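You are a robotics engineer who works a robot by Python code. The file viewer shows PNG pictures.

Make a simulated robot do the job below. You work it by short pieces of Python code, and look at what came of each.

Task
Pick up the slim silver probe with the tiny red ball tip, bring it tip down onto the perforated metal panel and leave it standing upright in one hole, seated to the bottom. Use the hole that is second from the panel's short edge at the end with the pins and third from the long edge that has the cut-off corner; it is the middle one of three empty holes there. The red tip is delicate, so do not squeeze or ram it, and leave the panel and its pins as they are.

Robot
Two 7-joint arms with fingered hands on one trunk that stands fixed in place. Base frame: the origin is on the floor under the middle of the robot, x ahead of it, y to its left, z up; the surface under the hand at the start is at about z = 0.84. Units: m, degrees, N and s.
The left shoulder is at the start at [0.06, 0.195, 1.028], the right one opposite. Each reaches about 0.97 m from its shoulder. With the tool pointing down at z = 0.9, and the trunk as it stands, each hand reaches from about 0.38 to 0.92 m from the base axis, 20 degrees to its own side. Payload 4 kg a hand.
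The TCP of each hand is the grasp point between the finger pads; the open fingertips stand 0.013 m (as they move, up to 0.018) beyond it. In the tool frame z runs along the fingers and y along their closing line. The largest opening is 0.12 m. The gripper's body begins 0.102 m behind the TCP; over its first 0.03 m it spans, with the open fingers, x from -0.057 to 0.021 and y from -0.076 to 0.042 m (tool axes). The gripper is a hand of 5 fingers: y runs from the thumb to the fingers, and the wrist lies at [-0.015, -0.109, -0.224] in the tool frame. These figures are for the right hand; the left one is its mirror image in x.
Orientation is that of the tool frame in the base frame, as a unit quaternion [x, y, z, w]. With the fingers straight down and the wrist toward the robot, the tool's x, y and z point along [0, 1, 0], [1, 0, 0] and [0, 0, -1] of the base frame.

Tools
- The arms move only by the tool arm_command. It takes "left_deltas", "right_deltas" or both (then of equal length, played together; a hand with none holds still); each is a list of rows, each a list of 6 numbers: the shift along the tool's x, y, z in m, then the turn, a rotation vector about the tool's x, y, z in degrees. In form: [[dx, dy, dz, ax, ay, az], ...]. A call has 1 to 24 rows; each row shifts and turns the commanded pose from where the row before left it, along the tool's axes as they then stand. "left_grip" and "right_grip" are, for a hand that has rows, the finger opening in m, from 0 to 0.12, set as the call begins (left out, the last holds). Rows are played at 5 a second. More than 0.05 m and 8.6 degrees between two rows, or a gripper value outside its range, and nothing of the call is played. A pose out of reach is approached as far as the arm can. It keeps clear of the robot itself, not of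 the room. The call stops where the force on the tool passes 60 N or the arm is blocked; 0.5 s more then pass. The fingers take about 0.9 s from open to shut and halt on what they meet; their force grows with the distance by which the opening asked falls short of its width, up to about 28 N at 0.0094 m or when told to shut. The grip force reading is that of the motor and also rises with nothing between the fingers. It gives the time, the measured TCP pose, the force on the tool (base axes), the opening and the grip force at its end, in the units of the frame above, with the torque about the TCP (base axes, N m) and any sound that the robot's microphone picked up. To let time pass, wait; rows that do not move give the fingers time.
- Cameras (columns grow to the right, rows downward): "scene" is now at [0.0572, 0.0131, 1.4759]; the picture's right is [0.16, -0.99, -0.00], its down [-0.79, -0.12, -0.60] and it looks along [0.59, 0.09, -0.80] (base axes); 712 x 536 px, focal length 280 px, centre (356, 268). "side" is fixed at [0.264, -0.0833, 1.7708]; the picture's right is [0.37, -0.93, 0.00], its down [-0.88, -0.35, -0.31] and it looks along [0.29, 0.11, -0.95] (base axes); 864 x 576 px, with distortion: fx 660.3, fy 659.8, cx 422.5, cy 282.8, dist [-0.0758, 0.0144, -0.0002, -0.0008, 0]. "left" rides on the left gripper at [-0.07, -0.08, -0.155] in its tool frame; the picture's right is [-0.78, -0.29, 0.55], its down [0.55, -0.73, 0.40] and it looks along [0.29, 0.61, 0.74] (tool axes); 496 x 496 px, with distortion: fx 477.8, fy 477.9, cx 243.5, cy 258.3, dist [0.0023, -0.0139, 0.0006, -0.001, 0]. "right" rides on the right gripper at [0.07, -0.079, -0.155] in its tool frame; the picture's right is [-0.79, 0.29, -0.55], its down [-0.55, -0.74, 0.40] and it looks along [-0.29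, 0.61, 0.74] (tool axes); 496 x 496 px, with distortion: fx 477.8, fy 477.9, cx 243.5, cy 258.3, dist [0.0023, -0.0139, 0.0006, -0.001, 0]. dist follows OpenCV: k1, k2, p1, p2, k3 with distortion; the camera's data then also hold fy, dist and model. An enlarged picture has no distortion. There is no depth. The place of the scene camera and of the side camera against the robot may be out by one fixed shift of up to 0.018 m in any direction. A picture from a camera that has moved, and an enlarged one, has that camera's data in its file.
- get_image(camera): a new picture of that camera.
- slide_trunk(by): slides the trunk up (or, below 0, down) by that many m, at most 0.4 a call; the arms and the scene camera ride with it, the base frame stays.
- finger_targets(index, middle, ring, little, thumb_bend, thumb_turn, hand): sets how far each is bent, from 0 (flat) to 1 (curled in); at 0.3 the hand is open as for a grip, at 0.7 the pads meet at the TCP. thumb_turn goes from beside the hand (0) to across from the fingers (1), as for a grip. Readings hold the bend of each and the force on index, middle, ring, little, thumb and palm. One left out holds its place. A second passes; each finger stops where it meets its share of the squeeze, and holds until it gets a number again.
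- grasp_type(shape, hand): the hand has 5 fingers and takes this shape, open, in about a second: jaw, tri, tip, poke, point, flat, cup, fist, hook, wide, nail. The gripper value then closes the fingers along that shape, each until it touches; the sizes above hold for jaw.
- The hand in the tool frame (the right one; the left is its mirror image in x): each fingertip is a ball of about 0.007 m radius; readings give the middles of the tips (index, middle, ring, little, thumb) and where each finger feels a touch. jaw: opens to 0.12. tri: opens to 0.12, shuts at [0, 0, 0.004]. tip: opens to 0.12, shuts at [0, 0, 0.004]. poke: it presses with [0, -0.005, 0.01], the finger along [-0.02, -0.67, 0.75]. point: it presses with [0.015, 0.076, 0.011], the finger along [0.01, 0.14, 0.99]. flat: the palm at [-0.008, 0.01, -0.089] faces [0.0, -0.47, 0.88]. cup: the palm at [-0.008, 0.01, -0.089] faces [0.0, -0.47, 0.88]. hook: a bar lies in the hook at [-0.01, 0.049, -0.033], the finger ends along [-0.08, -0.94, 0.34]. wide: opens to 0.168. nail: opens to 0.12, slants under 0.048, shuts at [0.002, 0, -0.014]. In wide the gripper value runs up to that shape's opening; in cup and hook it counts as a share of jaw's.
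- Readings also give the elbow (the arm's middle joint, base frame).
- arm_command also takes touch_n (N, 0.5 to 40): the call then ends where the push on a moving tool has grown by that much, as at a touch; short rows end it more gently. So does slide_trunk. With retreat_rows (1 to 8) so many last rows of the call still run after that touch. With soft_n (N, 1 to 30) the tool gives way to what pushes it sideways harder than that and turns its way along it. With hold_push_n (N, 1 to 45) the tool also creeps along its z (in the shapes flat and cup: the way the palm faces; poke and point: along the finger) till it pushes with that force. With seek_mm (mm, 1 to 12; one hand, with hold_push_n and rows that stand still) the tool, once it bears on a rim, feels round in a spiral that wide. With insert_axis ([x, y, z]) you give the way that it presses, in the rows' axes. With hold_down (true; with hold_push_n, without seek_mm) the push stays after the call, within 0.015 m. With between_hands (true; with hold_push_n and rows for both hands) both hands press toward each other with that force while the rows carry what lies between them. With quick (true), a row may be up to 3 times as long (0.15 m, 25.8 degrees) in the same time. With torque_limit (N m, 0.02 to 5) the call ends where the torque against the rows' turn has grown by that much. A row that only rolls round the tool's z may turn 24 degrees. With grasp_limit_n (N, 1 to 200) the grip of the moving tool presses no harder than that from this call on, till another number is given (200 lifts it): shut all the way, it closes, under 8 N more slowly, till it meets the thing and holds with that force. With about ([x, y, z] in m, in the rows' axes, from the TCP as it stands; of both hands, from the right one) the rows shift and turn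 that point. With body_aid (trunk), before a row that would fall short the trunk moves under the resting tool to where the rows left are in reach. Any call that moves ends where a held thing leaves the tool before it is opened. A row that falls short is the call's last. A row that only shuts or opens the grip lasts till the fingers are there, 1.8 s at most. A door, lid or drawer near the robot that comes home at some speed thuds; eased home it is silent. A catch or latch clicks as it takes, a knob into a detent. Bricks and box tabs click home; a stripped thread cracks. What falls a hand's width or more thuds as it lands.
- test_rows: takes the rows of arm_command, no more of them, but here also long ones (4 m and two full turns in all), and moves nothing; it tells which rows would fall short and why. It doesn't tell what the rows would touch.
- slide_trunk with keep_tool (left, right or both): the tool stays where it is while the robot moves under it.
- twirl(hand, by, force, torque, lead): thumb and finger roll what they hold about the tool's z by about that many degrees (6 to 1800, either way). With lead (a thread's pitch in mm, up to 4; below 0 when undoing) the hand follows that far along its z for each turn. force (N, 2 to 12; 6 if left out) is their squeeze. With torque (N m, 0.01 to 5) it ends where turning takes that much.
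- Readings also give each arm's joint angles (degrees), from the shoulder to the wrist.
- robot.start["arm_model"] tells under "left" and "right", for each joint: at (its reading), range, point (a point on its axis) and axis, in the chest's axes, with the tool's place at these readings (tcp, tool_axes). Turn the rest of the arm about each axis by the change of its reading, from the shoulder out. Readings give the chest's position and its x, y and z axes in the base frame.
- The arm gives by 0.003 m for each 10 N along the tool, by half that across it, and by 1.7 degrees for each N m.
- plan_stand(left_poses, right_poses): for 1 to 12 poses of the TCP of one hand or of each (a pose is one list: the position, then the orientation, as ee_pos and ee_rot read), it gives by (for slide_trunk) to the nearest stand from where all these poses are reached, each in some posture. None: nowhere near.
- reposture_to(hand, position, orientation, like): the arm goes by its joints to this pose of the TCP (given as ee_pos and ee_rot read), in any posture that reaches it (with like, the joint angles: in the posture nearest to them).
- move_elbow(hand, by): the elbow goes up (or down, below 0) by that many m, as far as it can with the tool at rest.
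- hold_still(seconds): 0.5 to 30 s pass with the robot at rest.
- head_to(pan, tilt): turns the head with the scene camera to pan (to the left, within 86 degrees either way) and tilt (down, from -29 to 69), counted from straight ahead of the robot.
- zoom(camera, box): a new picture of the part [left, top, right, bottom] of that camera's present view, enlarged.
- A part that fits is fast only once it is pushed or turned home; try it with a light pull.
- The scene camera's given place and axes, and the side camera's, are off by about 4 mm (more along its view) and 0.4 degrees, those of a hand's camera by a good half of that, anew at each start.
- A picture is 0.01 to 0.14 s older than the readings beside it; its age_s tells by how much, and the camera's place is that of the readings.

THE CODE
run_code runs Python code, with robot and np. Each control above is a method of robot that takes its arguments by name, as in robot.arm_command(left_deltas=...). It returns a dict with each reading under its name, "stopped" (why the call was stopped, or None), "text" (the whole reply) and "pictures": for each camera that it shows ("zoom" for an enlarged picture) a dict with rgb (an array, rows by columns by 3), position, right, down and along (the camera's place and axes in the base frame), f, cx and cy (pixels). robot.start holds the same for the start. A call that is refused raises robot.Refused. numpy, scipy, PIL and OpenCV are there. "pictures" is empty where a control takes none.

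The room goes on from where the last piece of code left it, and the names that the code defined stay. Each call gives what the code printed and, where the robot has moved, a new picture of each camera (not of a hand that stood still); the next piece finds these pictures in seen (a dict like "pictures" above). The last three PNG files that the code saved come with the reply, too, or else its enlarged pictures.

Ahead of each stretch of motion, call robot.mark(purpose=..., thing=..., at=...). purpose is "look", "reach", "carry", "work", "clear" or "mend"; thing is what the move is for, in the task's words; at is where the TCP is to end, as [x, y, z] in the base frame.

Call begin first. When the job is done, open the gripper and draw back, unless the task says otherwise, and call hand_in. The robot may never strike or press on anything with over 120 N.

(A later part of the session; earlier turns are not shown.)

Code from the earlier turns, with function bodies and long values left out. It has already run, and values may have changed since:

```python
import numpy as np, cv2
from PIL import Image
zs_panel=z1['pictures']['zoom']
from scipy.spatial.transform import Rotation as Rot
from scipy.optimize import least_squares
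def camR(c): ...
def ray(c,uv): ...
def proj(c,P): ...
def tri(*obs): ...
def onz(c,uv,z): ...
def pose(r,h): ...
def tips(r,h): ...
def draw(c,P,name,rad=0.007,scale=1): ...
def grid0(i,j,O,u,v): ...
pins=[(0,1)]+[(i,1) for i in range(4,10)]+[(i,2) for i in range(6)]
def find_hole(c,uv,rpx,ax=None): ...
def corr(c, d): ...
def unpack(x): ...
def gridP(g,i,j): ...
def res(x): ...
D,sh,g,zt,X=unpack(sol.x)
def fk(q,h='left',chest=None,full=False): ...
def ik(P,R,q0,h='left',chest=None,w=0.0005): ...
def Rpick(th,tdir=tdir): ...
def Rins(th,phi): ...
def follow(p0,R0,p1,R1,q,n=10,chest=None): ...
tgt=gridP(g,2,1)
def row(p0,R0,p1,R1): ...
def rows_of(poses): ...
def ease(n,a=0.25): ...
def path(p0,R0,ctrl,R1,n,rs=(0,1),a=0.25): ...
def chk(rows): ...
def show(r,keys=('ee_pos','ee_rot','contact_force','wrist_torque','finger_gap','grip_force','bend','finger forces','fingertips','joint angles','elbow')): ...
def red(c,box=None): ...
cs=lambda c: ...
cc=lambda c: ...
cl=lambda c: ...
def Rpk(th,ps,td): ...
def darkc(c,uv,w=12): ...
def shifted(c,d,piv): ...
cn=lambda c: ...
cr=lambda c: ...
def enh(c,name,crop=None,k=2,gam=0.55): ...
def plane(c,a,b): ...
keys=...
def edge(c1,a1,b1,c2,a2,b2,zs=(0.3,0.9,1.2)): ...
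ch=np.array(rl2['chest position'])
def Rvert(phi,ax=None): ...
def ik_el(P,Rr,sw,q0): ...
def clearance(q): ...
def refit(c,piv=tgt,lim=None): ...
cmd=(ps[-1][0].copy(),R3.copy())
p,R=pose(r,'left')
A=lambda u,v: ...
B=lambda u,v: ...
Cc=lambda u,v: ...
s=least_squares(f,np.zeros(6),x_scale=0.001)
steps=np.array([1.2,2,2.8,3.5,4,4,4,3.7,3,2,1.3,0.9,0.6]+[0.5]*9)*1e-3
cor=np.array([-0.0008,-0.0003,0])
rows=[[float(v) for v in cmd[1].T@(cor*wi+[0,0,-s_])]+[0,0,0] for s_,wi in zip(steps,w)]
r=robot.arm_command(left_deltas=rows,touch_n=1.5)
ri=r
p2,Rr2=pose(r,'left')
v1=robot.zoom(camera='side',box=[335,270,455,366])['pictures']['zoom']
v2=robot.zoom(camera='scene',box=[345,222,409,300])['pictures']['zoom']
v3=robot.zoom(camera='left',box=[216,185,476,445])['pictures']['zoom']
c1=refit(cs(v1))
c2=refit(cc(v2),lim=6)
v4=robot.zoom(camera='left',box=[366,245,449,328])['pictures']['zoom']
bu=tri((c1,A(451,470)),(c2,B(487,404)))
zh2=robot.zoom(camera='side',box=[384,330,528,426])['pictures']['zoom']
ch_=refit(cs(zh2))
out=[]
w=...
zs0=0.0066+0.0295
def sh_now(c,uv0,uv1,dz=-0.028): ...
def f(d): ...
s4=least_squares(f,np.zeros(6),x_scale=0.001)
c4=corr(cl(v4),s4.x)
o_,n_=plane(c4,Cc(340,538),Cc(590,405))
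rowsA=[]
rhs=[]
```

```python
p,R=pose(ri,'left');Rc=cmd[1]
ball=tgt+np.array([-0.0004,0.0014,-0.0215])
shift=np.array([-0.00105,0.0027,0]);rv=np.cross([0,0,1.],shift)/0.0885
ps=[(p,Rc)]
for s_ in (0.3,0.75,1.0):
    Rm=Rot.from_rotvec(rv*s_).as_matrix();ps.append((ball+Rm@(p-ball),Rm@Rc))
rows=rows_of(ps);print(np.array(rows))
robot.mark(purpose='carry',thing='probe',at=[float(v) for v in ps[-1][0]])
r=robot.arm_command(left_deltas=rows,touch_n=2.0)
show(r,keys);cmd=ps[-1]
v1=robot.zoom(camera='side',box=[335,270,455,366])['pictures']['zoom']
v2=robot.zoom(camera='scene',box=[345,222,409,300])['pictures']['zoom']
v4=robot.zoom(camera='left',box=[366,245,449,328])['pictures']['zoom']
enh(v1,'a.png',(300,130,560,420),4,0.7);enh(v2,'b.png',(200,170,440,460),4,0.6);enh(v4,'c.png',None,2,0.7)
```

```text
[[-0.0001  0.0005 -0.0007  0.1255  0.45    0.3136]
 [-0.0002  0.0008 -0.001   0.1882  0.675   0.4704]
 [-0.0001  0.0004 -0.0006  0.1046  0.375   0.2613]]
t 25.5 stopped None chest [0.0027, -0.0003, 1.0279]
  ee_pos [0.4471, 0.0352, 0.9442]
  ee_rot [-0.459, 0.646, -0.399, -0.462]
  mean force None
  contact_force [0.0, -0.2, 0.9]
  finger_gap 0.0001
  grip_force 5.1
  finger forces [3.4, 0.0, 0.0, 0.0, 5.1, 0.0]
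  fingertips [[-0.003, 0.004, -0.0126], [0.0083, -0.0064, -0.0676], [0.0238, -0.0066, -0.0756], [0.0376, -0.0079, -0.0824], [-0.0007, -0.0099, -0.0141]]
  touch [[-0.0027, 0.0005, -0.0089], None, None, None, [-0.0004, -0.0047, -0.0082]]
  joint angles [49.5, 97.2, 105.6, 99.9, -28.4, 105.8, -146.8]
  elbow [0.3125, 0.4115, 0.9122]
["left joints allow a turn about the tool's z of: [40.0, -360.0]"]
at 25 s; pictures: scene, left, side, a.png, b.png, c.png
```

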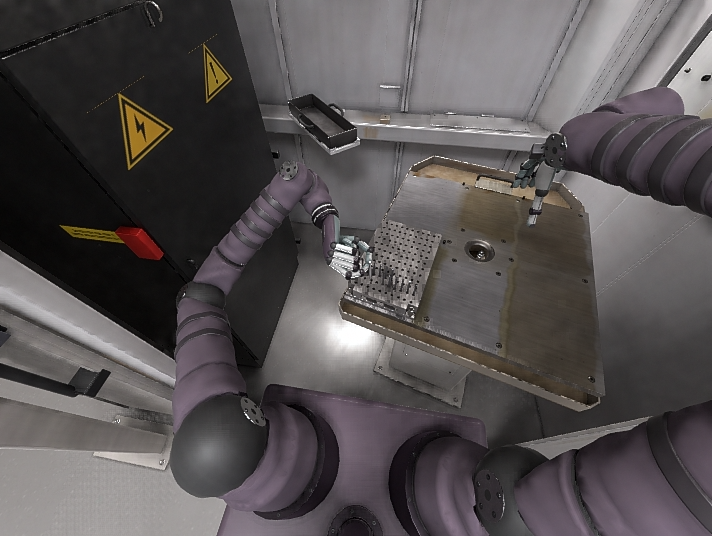

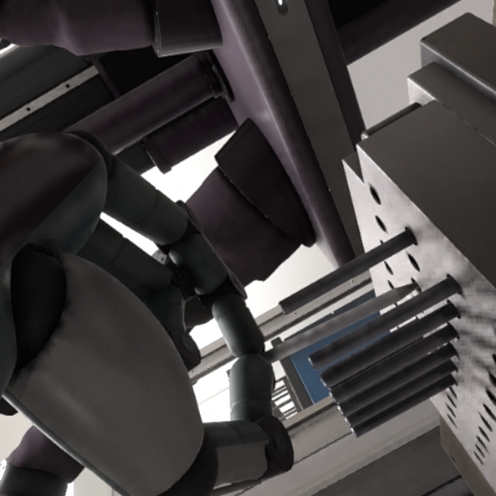

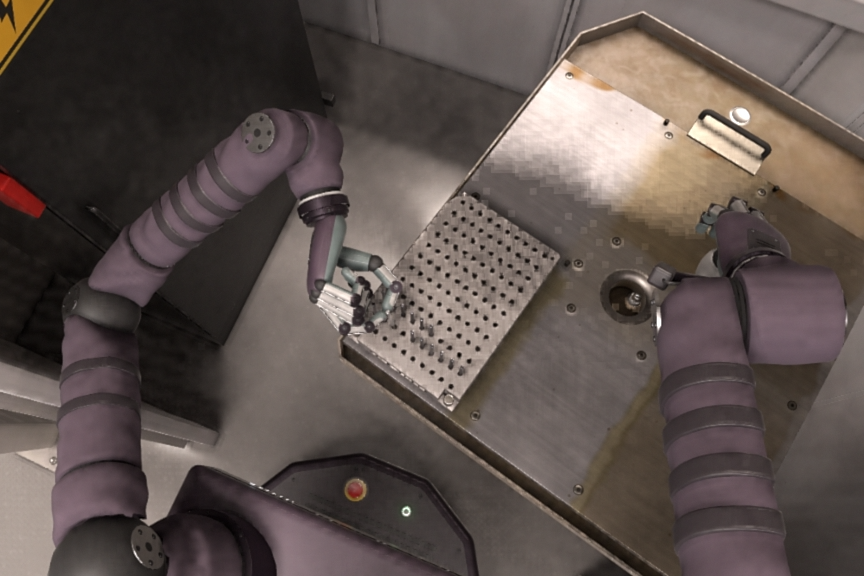

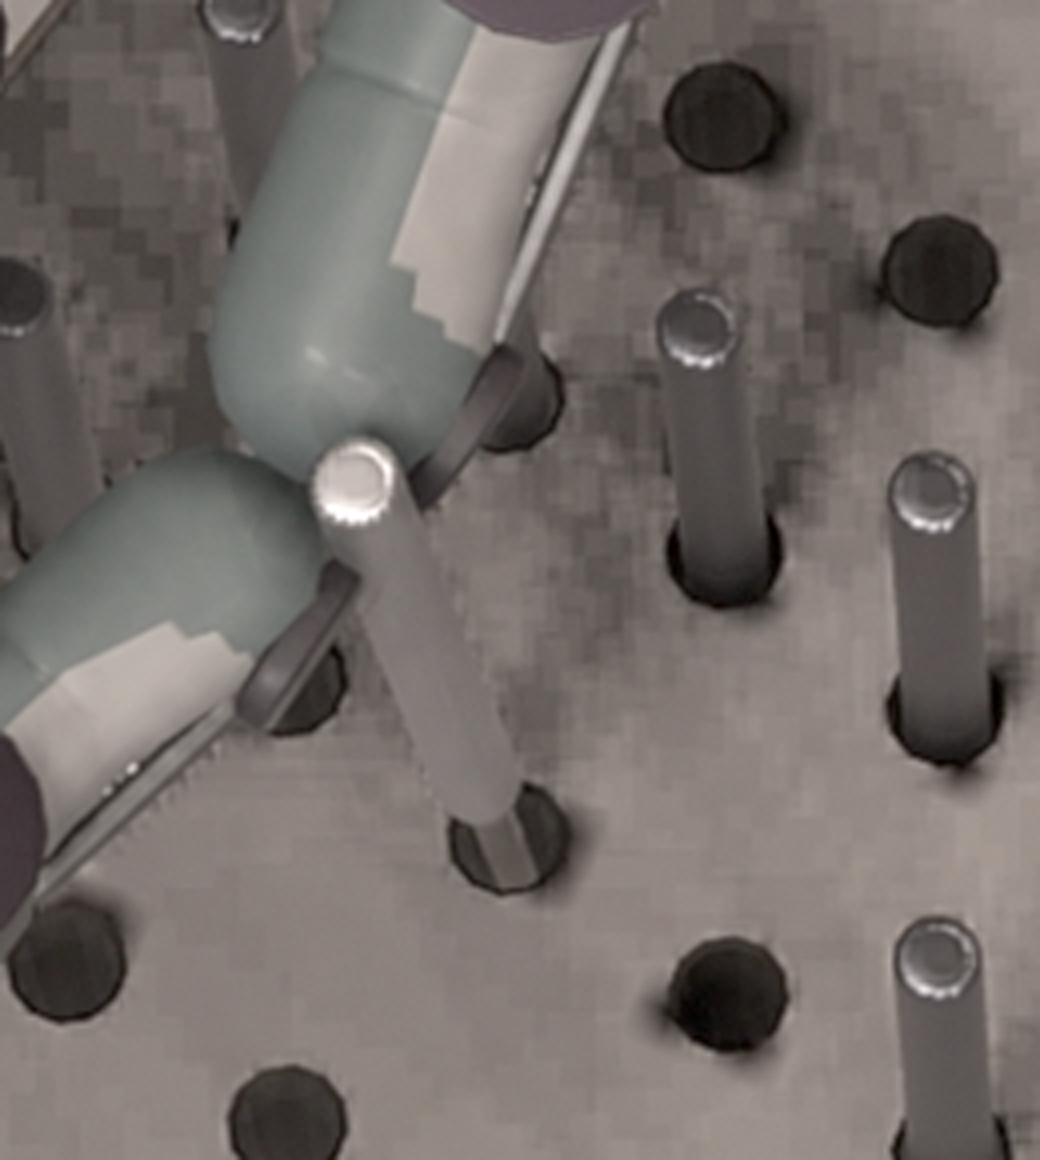

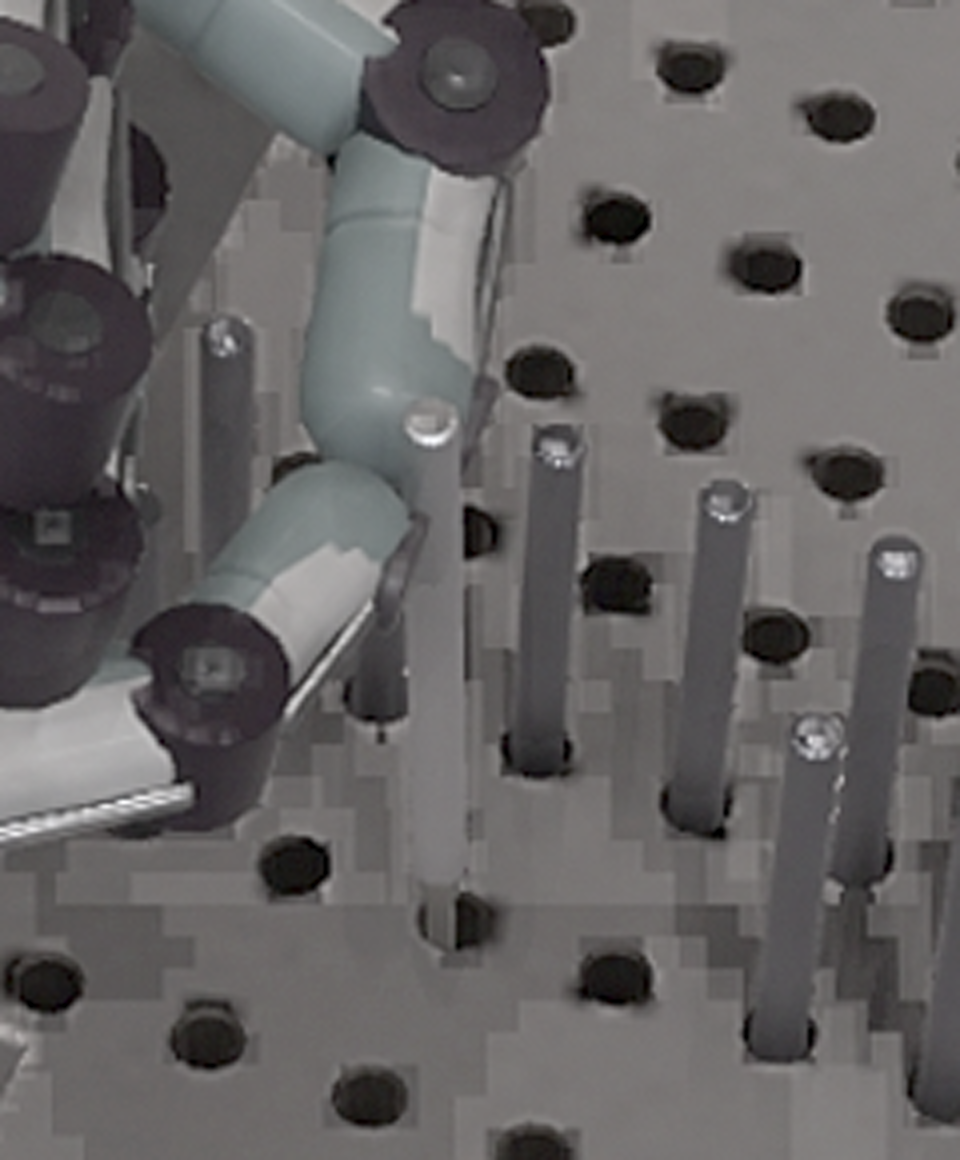

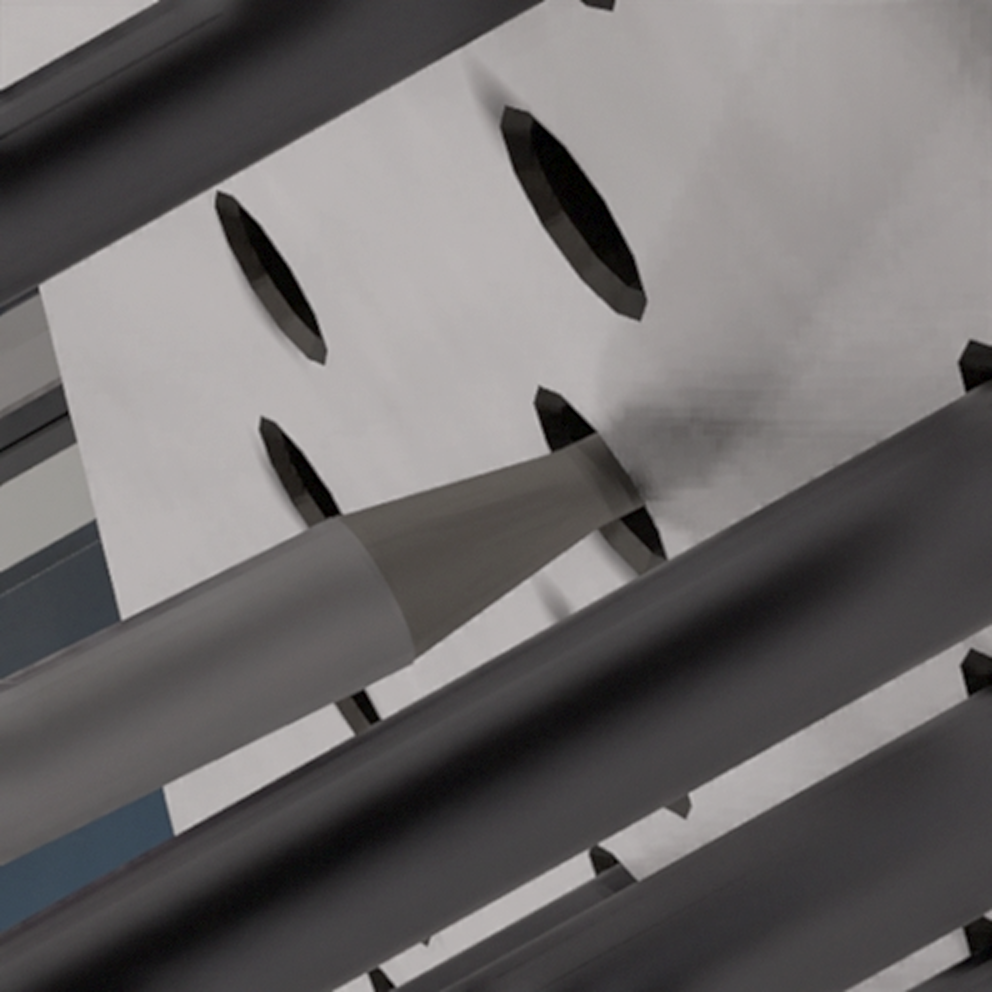

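```python
c1=refit(cs(v1));c2=refit(cc(v2),lim=6)
print('butt before release',tri((c1,A(355,481)),(c2,B(432,420)))[0]-tgt)
p,R=pose(r,'left')
Pend=p+np.array([0.045,0.05,0.11])
robot.mark(purpose='clear',thing='probe',at=[float(v) for v in Pend])
r=robot.arm_command(left_deltas=[[0]*6]*2,left_grip=0.02)
show(r,keys);ro=r
v1=robot.zoom(camera='side',box=[335,270,455,366])['pictures']['zoom']
v2=robot.zoom(camera='scene',box=[345,222,409,300])['pictures']['zoom']
v3=robot.zoom(camera='left',box=[196,185,476,465])['pictures']['zoom']
enh(v1,'a.png',(300,130,560,420),4,0.7);enh(v2,'b.png',(200,170,440,460),4,0.6);enh(v3,'c.png',None,2,0.7)
```

```text
refit 31 before [-0.24 -0.58] rms 1.35
refit 48 before [ 0.41 -0.19] rms 0.97
butt before release [-0.002   0.0044  0.077 ]
t 26.9 stopped None chest [0.0027, -0.0003, 1.0279]
  ee_pos [0.4472, 0.035, 0.9444]
  ee_rot [-0.459, 0.646, -0.399, -0.462]
  mean force [-0.04, 0.0, 0.03]
  contact_force [0.3, 0.2, -0.6]
  finger_gap 0.0211
  grip_force 0.0
  finger forces [0.0, 0.1, 0.0, 0.1, 0.0, 0.1]
  fingertips [[-0.0012, 0.0187, -0.0131], [0.0086, -0.008, -0.0571], [0.0245, -0.0098, -0.0663], [0.0372, -0.0107, -0.0731], [-0.0011, -0.0181, -0.0155]]
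  touch None
  joint angles [49.5, 97.2, 105.6, 99.9, -28.4, 105.8, -146.8]
  elbow [0.3125, 0.4115, 0.9122]
["left joints allow a turn about the tool's z of: [40.0, -360.0]"]
at 27 s; pictures: scene, left, side, a.png, b.png, c.png
```

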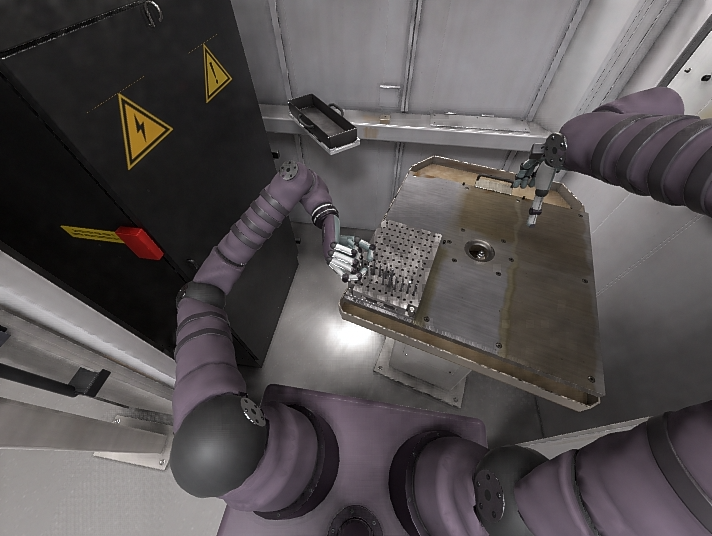

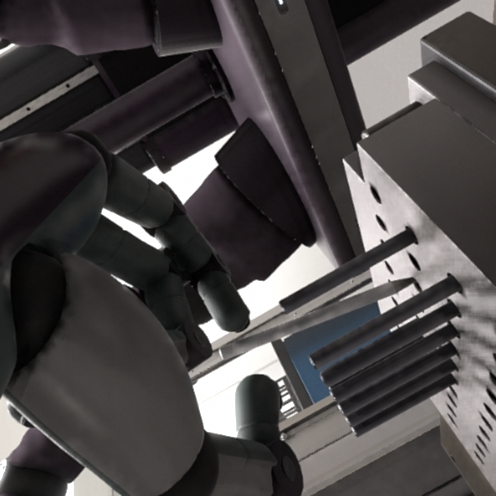

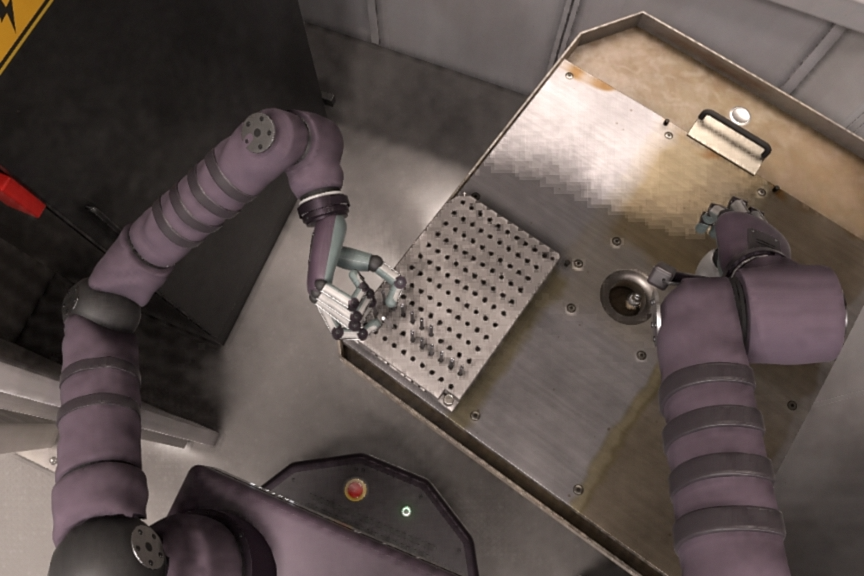

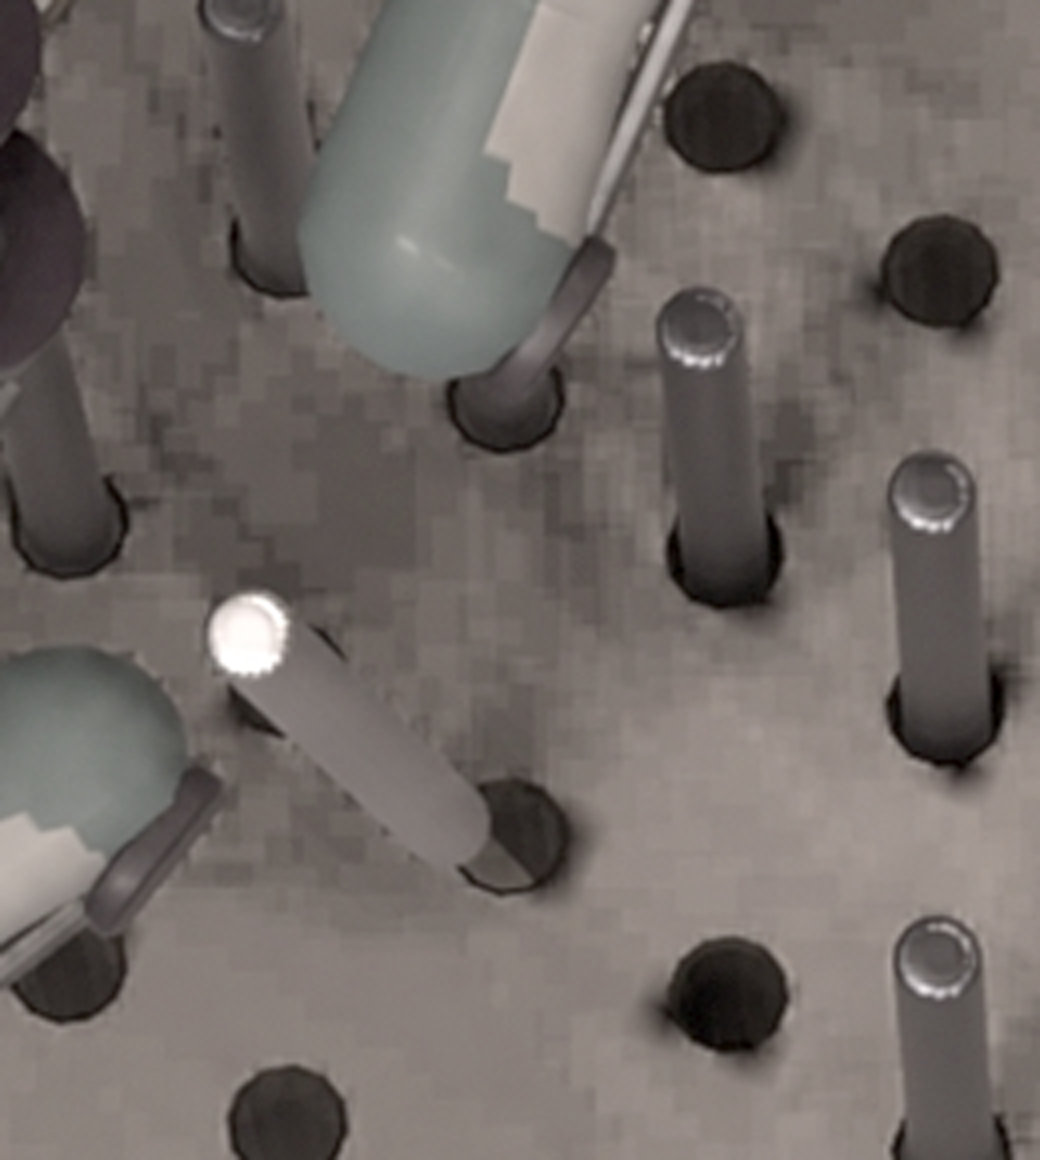

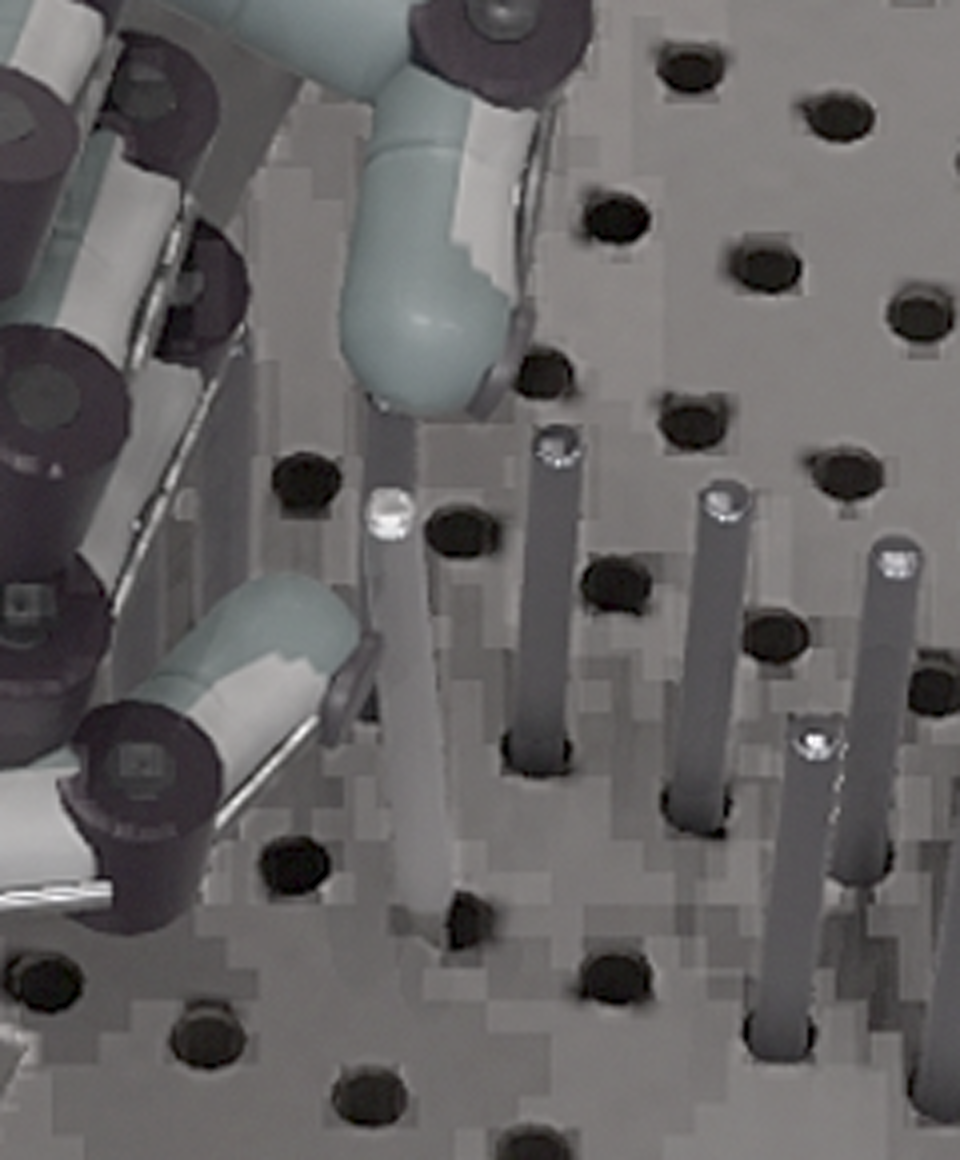

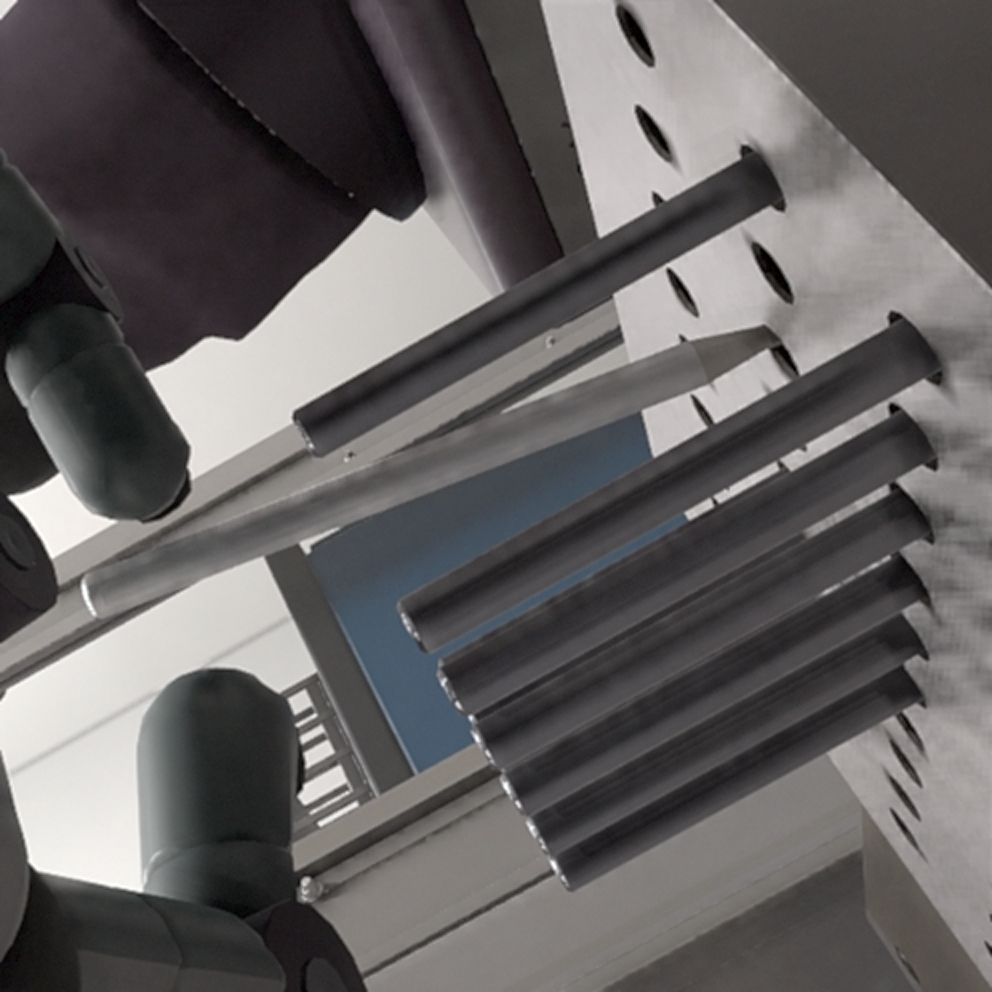

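```python
c1=refit(cs(v1));c2=refit(cc(v2),lim=6)
def f(d): return np.r_[np.ravel([(proj(corr(cl(v3),d),gridP(g,*ij))[0]-Cc(*uv))/1.0 for ij,uv in [((1,1),(773,272)),((1,0),(653,134)),((0,0),(636,35)),((3,0),(682,293))]]),np.ravel([(proj(corr(cl(v3),d),gridP(g,*ij)+[0,0,0.046])[0]-Cc(*uv))/2 for ij,uv in [((0,1),(305,432)),((0,2),(412,626))]]),d[:3]/0.002,d[3:]/np.radians(0.4)]
s3=least_squares(f,np.zeros(6),x_scale=0.001);c3=corr(cl(v3),s3.x);print(s3.fun.round(1))
bu=tri((c1,A(249,632)),(c2,B(390,513)),(c3,Cc(88,597)));print('butt',bu[0]-tgt,bu[1])
off=(bu[0]-tgt);u_=off[:2]/np.linalg.norm(off[:2]);rimP=tgt+np.r_[u_*0.0018,0]
print('lean',np.degrees(np.arctan((np.linalg.norm(off[:2])-0.0018)/off[2])))
rod=np.linspace(rimP,bu[0],40)
p,R=pose(ro,'left')
fp=np.array([[-0.0012,0.0187,-0.0131],[-0.001,0.03,-0.015],[-0.001,0.042,-0.017],[-0.0011,-0.0181,-0.0155],[0,-0.03,-0.018],[0,-0.044,-0.021],[0.008,0.012,-0.036],[0.024,0.008,-0.045]]);fr=np.array([.0085,.008,.009,.0088,.008,.0095,.009,.009])
pinT=np.array([gridP(g,*ij)+[0,0,.046] for ij in pins])
ps=path(p,cmd[1],[p+np.array([0.0,0.022,0.008]),p+np.array([0.015,0.05,0.04]),Pend],cmd[1],10,a=0.3)
q=np.array(ro['left_joint angles'])
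for P_,R_ in ps:
    X=P_+fp@R_.T
    d1=(np.linalg.norm(X[:,None]-rod[None],axis=2).min(1)-fr-0.0023);d2=(np.linalg.norm(X[:,None]-pinT[None],axis=2).min(1)-fr-0.001)
    q,ep,er=ik(P_,R_,q,chest=ch)
    print((P_-p).round(4),d1.min().round(4),d1.argmin(),d2.min().round(4),q.round(0),clearance(q))
rows=rows_of(ps);print(chk(rows),robot.test_rows(left_deltas=rows)['text'])
```

```text
refit 29 before [-0.22 -0.56] rms 1.04
refit 50 before [ 0.12 -0.4 ] rms 0.91
[-0.1  0.8 -0.  -0.6 -0.5 -0.5  0.1  0.3  0.5 -0.1  0.6  0.   0.7 -0.1 -0.2  0.1  0.1  0.5]
butt [-0.0114  0.0067  0.0755] [0.0001, 0.0001, 0.0001]
lean 8.562932067237998
[0. 0. 0.] 0.0041 0 0.0162 [  50.   97.  105.   99.  -28.  106. -147.] (0.063, 0.096)
[0.0002 0.0041 0.0018] 0.0066 0 0.0177 [  50.   97.  106.   99.  -28.  107. -147.] (0.061, 0.094)
[0.0016 0.013  0.0073] 0.0127 0 0.0238 [  50.   96.  106.   99.  -27.  108. -147.] (0.058, 0.091)
[0.0058 0.0244 0.0185] 0.0237 0 0.0338 [  50.   95.  108.   97.  -26.  109. -146.] (0.057, 0.087)
[0.0117 0.0339 0.0328] 0.0376 0 0.049 [  49.   94.  109.   95.  -24.  110. -146.] (0.058, 0.084)
[0.0183 0.0407 0.0483] 0.0523 0 0.0639 [  48.   92.  110.   93.  -23.  112. -145.] (0.06, 0.082)
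[0.0253 0.0454 0.0644] 0.0674 0 0.0799 [  47.   91.  111.   90.  -22.  113. -144.] (0.064, 0.082)
[0.0324 0.0483 0.0808] 0.0829 0 0.0963 [  46.   87.  110.   87.  -19.  113. -146.] (0.065, 0.078)
[0.039  0.0498 0.096 ] 0.0972 0 0.1116 [  45.   82.  107.   84.  -16.  113. -149.] (0.065, 0.076)
[0.0431 0.0502 0.1057] 0.1063 0 0.1213 [  44.   79.  105.   82.  -13.  113. -151.] (0.066, 0.076)
[0.0449 0.0502 0.1098] 0.1099 2 0.1255 [  44.   78.  104.   81.  -12.  113. -152.] (0.066, 0.076)
(10, np.float64(0.0182), np.float64(0.0)) every row is in reach
left fingertips at the last pose, as now bent (base frame): [[0.479, 0.102, 1.056], [0.512, 0.134, 1.079], [0.514, 0.138, 1.096], [0.515, 0.142, 1.11], [0.514, 0.094, 1.059]]
at 27 s; pictures: scene, side
```

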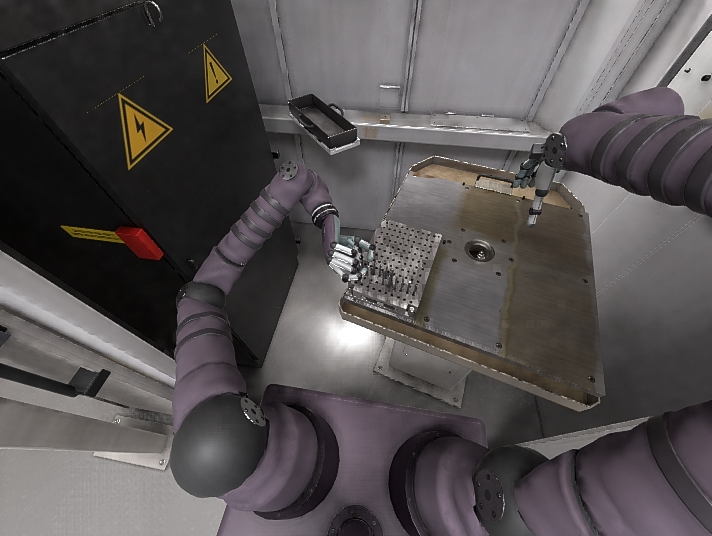

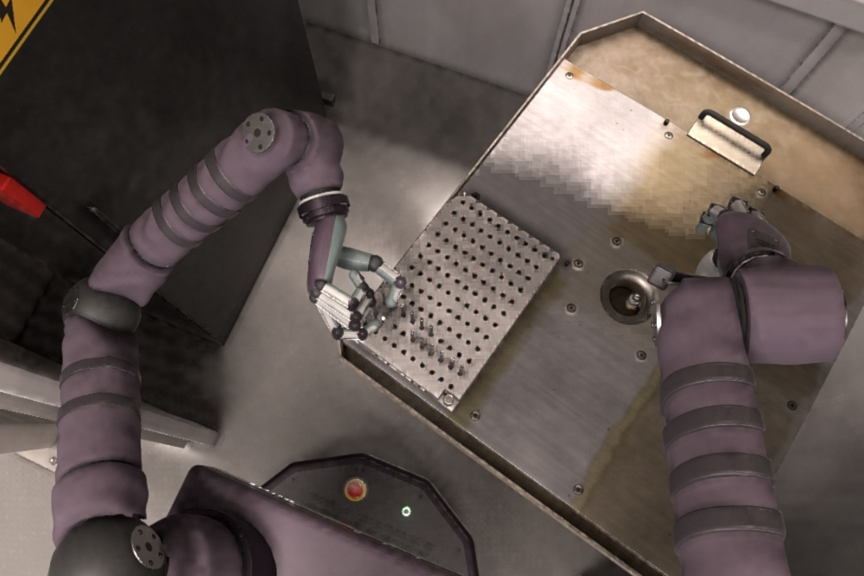

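```python
r=robot.arm_command(left_deltas=rows,left_grip=0.04)
show(r,keys)
v1=robot.zoom(camera='side',box=[335,270,455,366])['pictures']['zoom']
v2=robot.zoom(camera='scene',box=[345,222,409,300])['pictures']['zoom']
vp=robot.zoom(camera='side',box=[330,180,570,420])['pictures']['zoom']
enh(v1,'a.png',(200,50,700,560),2,0.7);enh(v2,'b.png',(100,170,660,530),2,0.6)
diff=cv2.absdiff(cv2.GaussianBlur(vp['rgb'],(0,0),1),cv2.GaussianBlur(zs_panel['rgb'],(0,0),1))
Image.fromarray(np.hstack([vp['rgb'][:,130:730],np.clip(diff[:,130:730].astype(int)*4,0,255).astype(np.uint8)])).save('c.png')
```

```text
t 29.4 stopped None chest [0.0029, -0.0002, 1.0279]
  ee_pos [0.4923, 0.0847, 1.0546]
  ee_rot [-0.459, 0.646, -0.398, -0.462]
  mean force None
  contact_force [-0.4, 0.5, -0.4]
  finger_gap 0.0394
  grip_force 0.1
  finger forces [0.1, 0.0, 0.0, 0.0, 0.0, 0.0]
  fingertips [[0.0002, 0.0274, -0.0128], [0.0088, -0.0066, -0.0567], [0.0245, -0.0098, -0.0663], [0.0372, -0.0107, -0.0731], [0.0004, -0.0284, -0.014]]
  touch None
  joint angles [42.3, 85.7, 113.3, 82.3, -18.3, 115.0, -142.6]
  elbow [0.3423, 0.4054, 0.9908]
["left joints allow a turn about the tool's z of: [30.0, -360.0]"]
at 29 s; pictures: scene, left, side, a.png, b.png, c.png
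```

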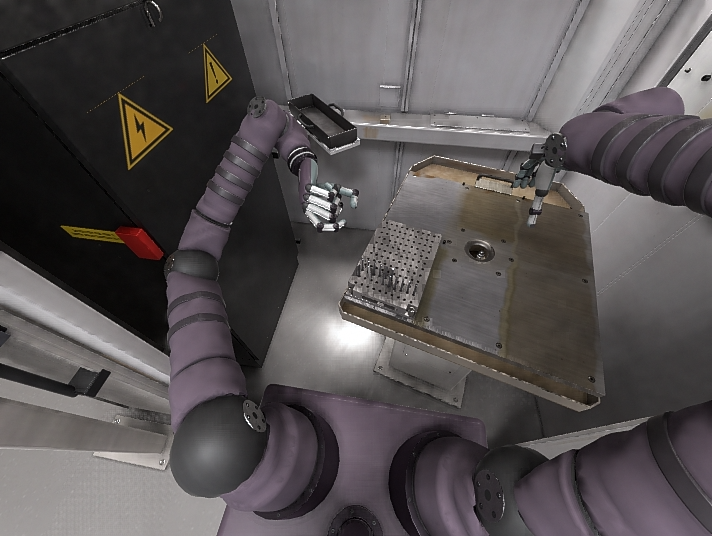

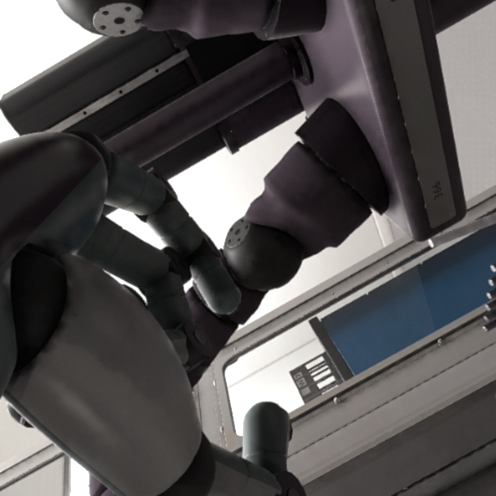

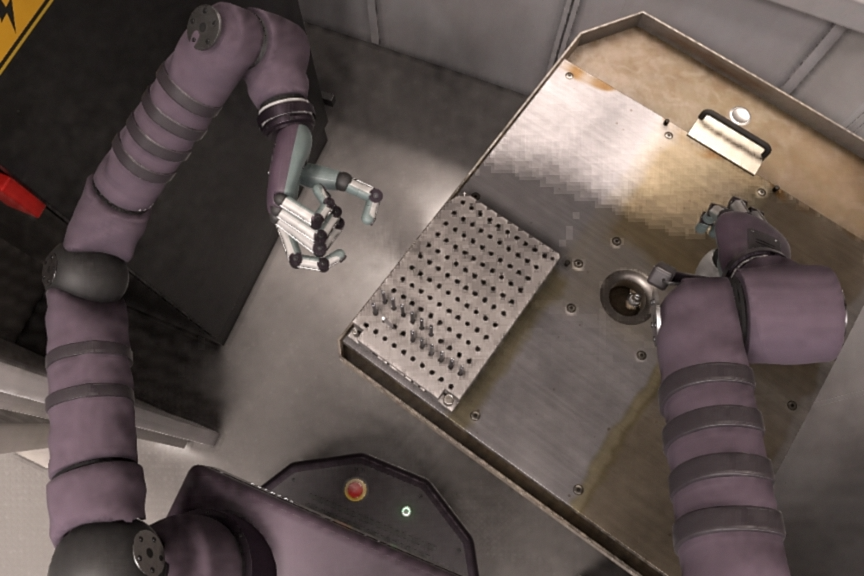

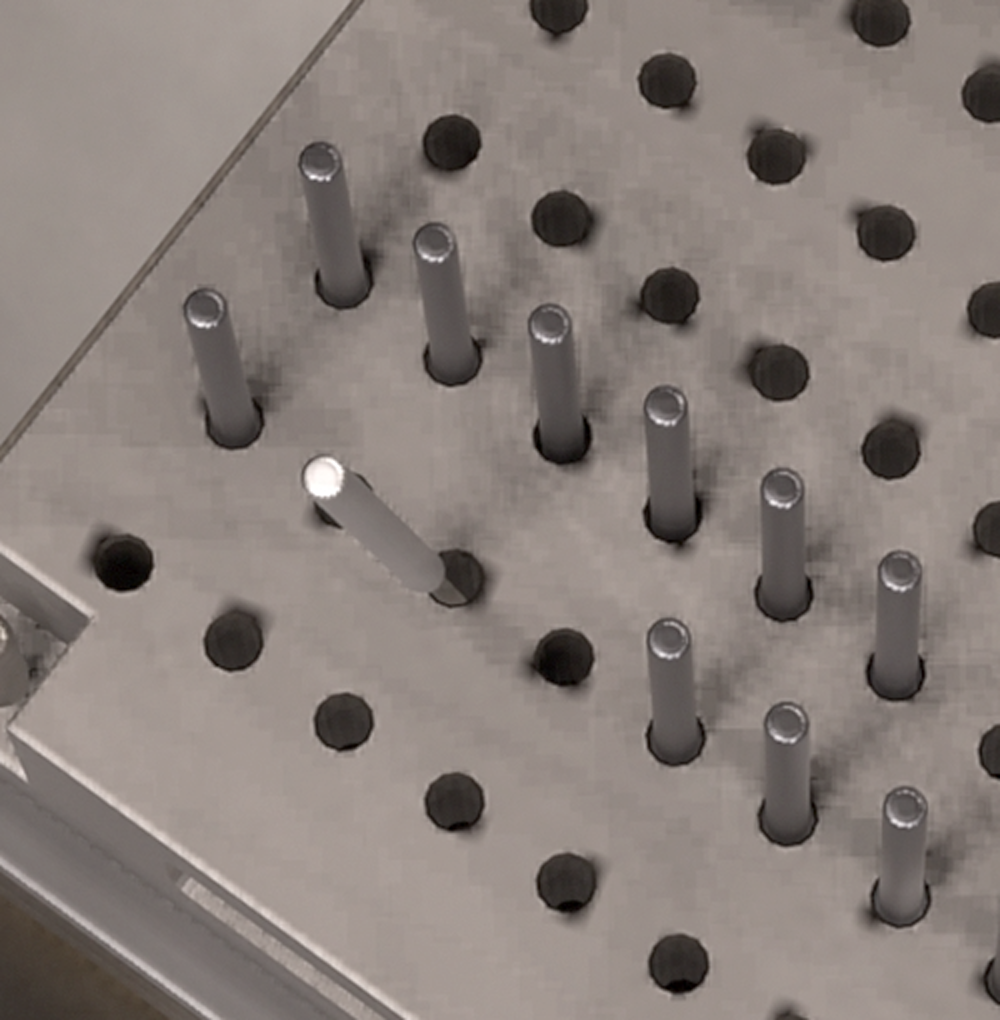

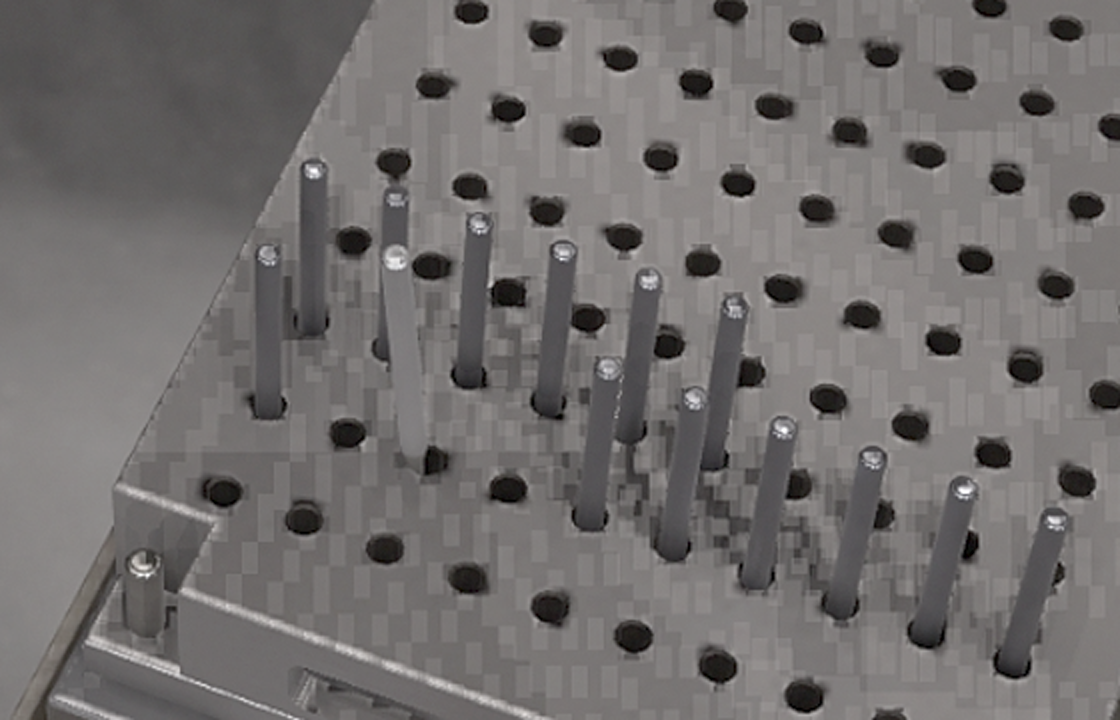

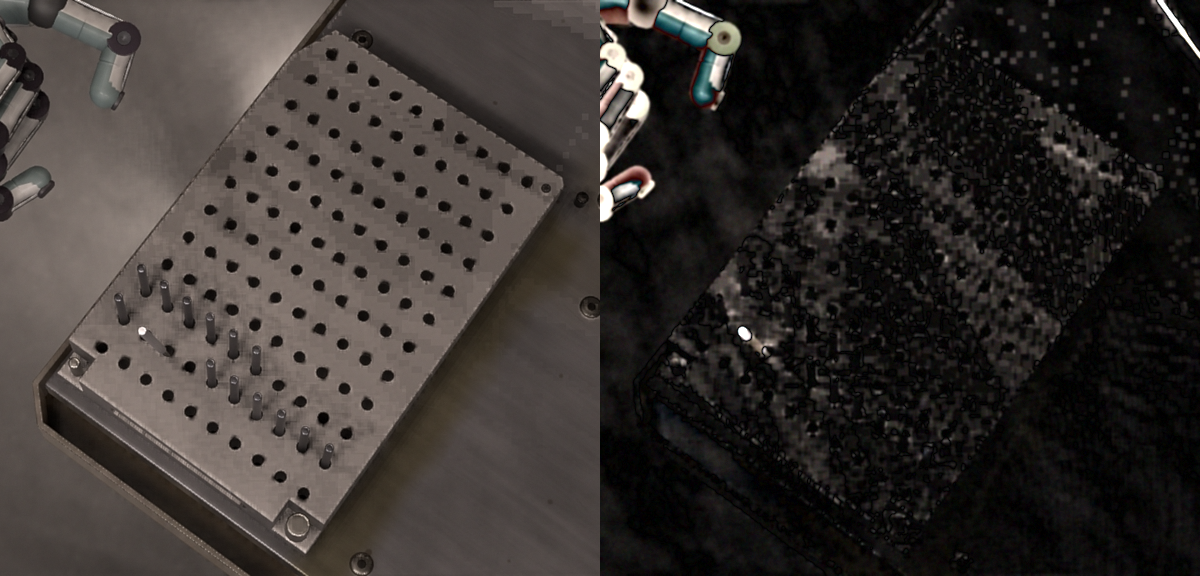

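Request:
hand_in()

```text
Handed in.
```

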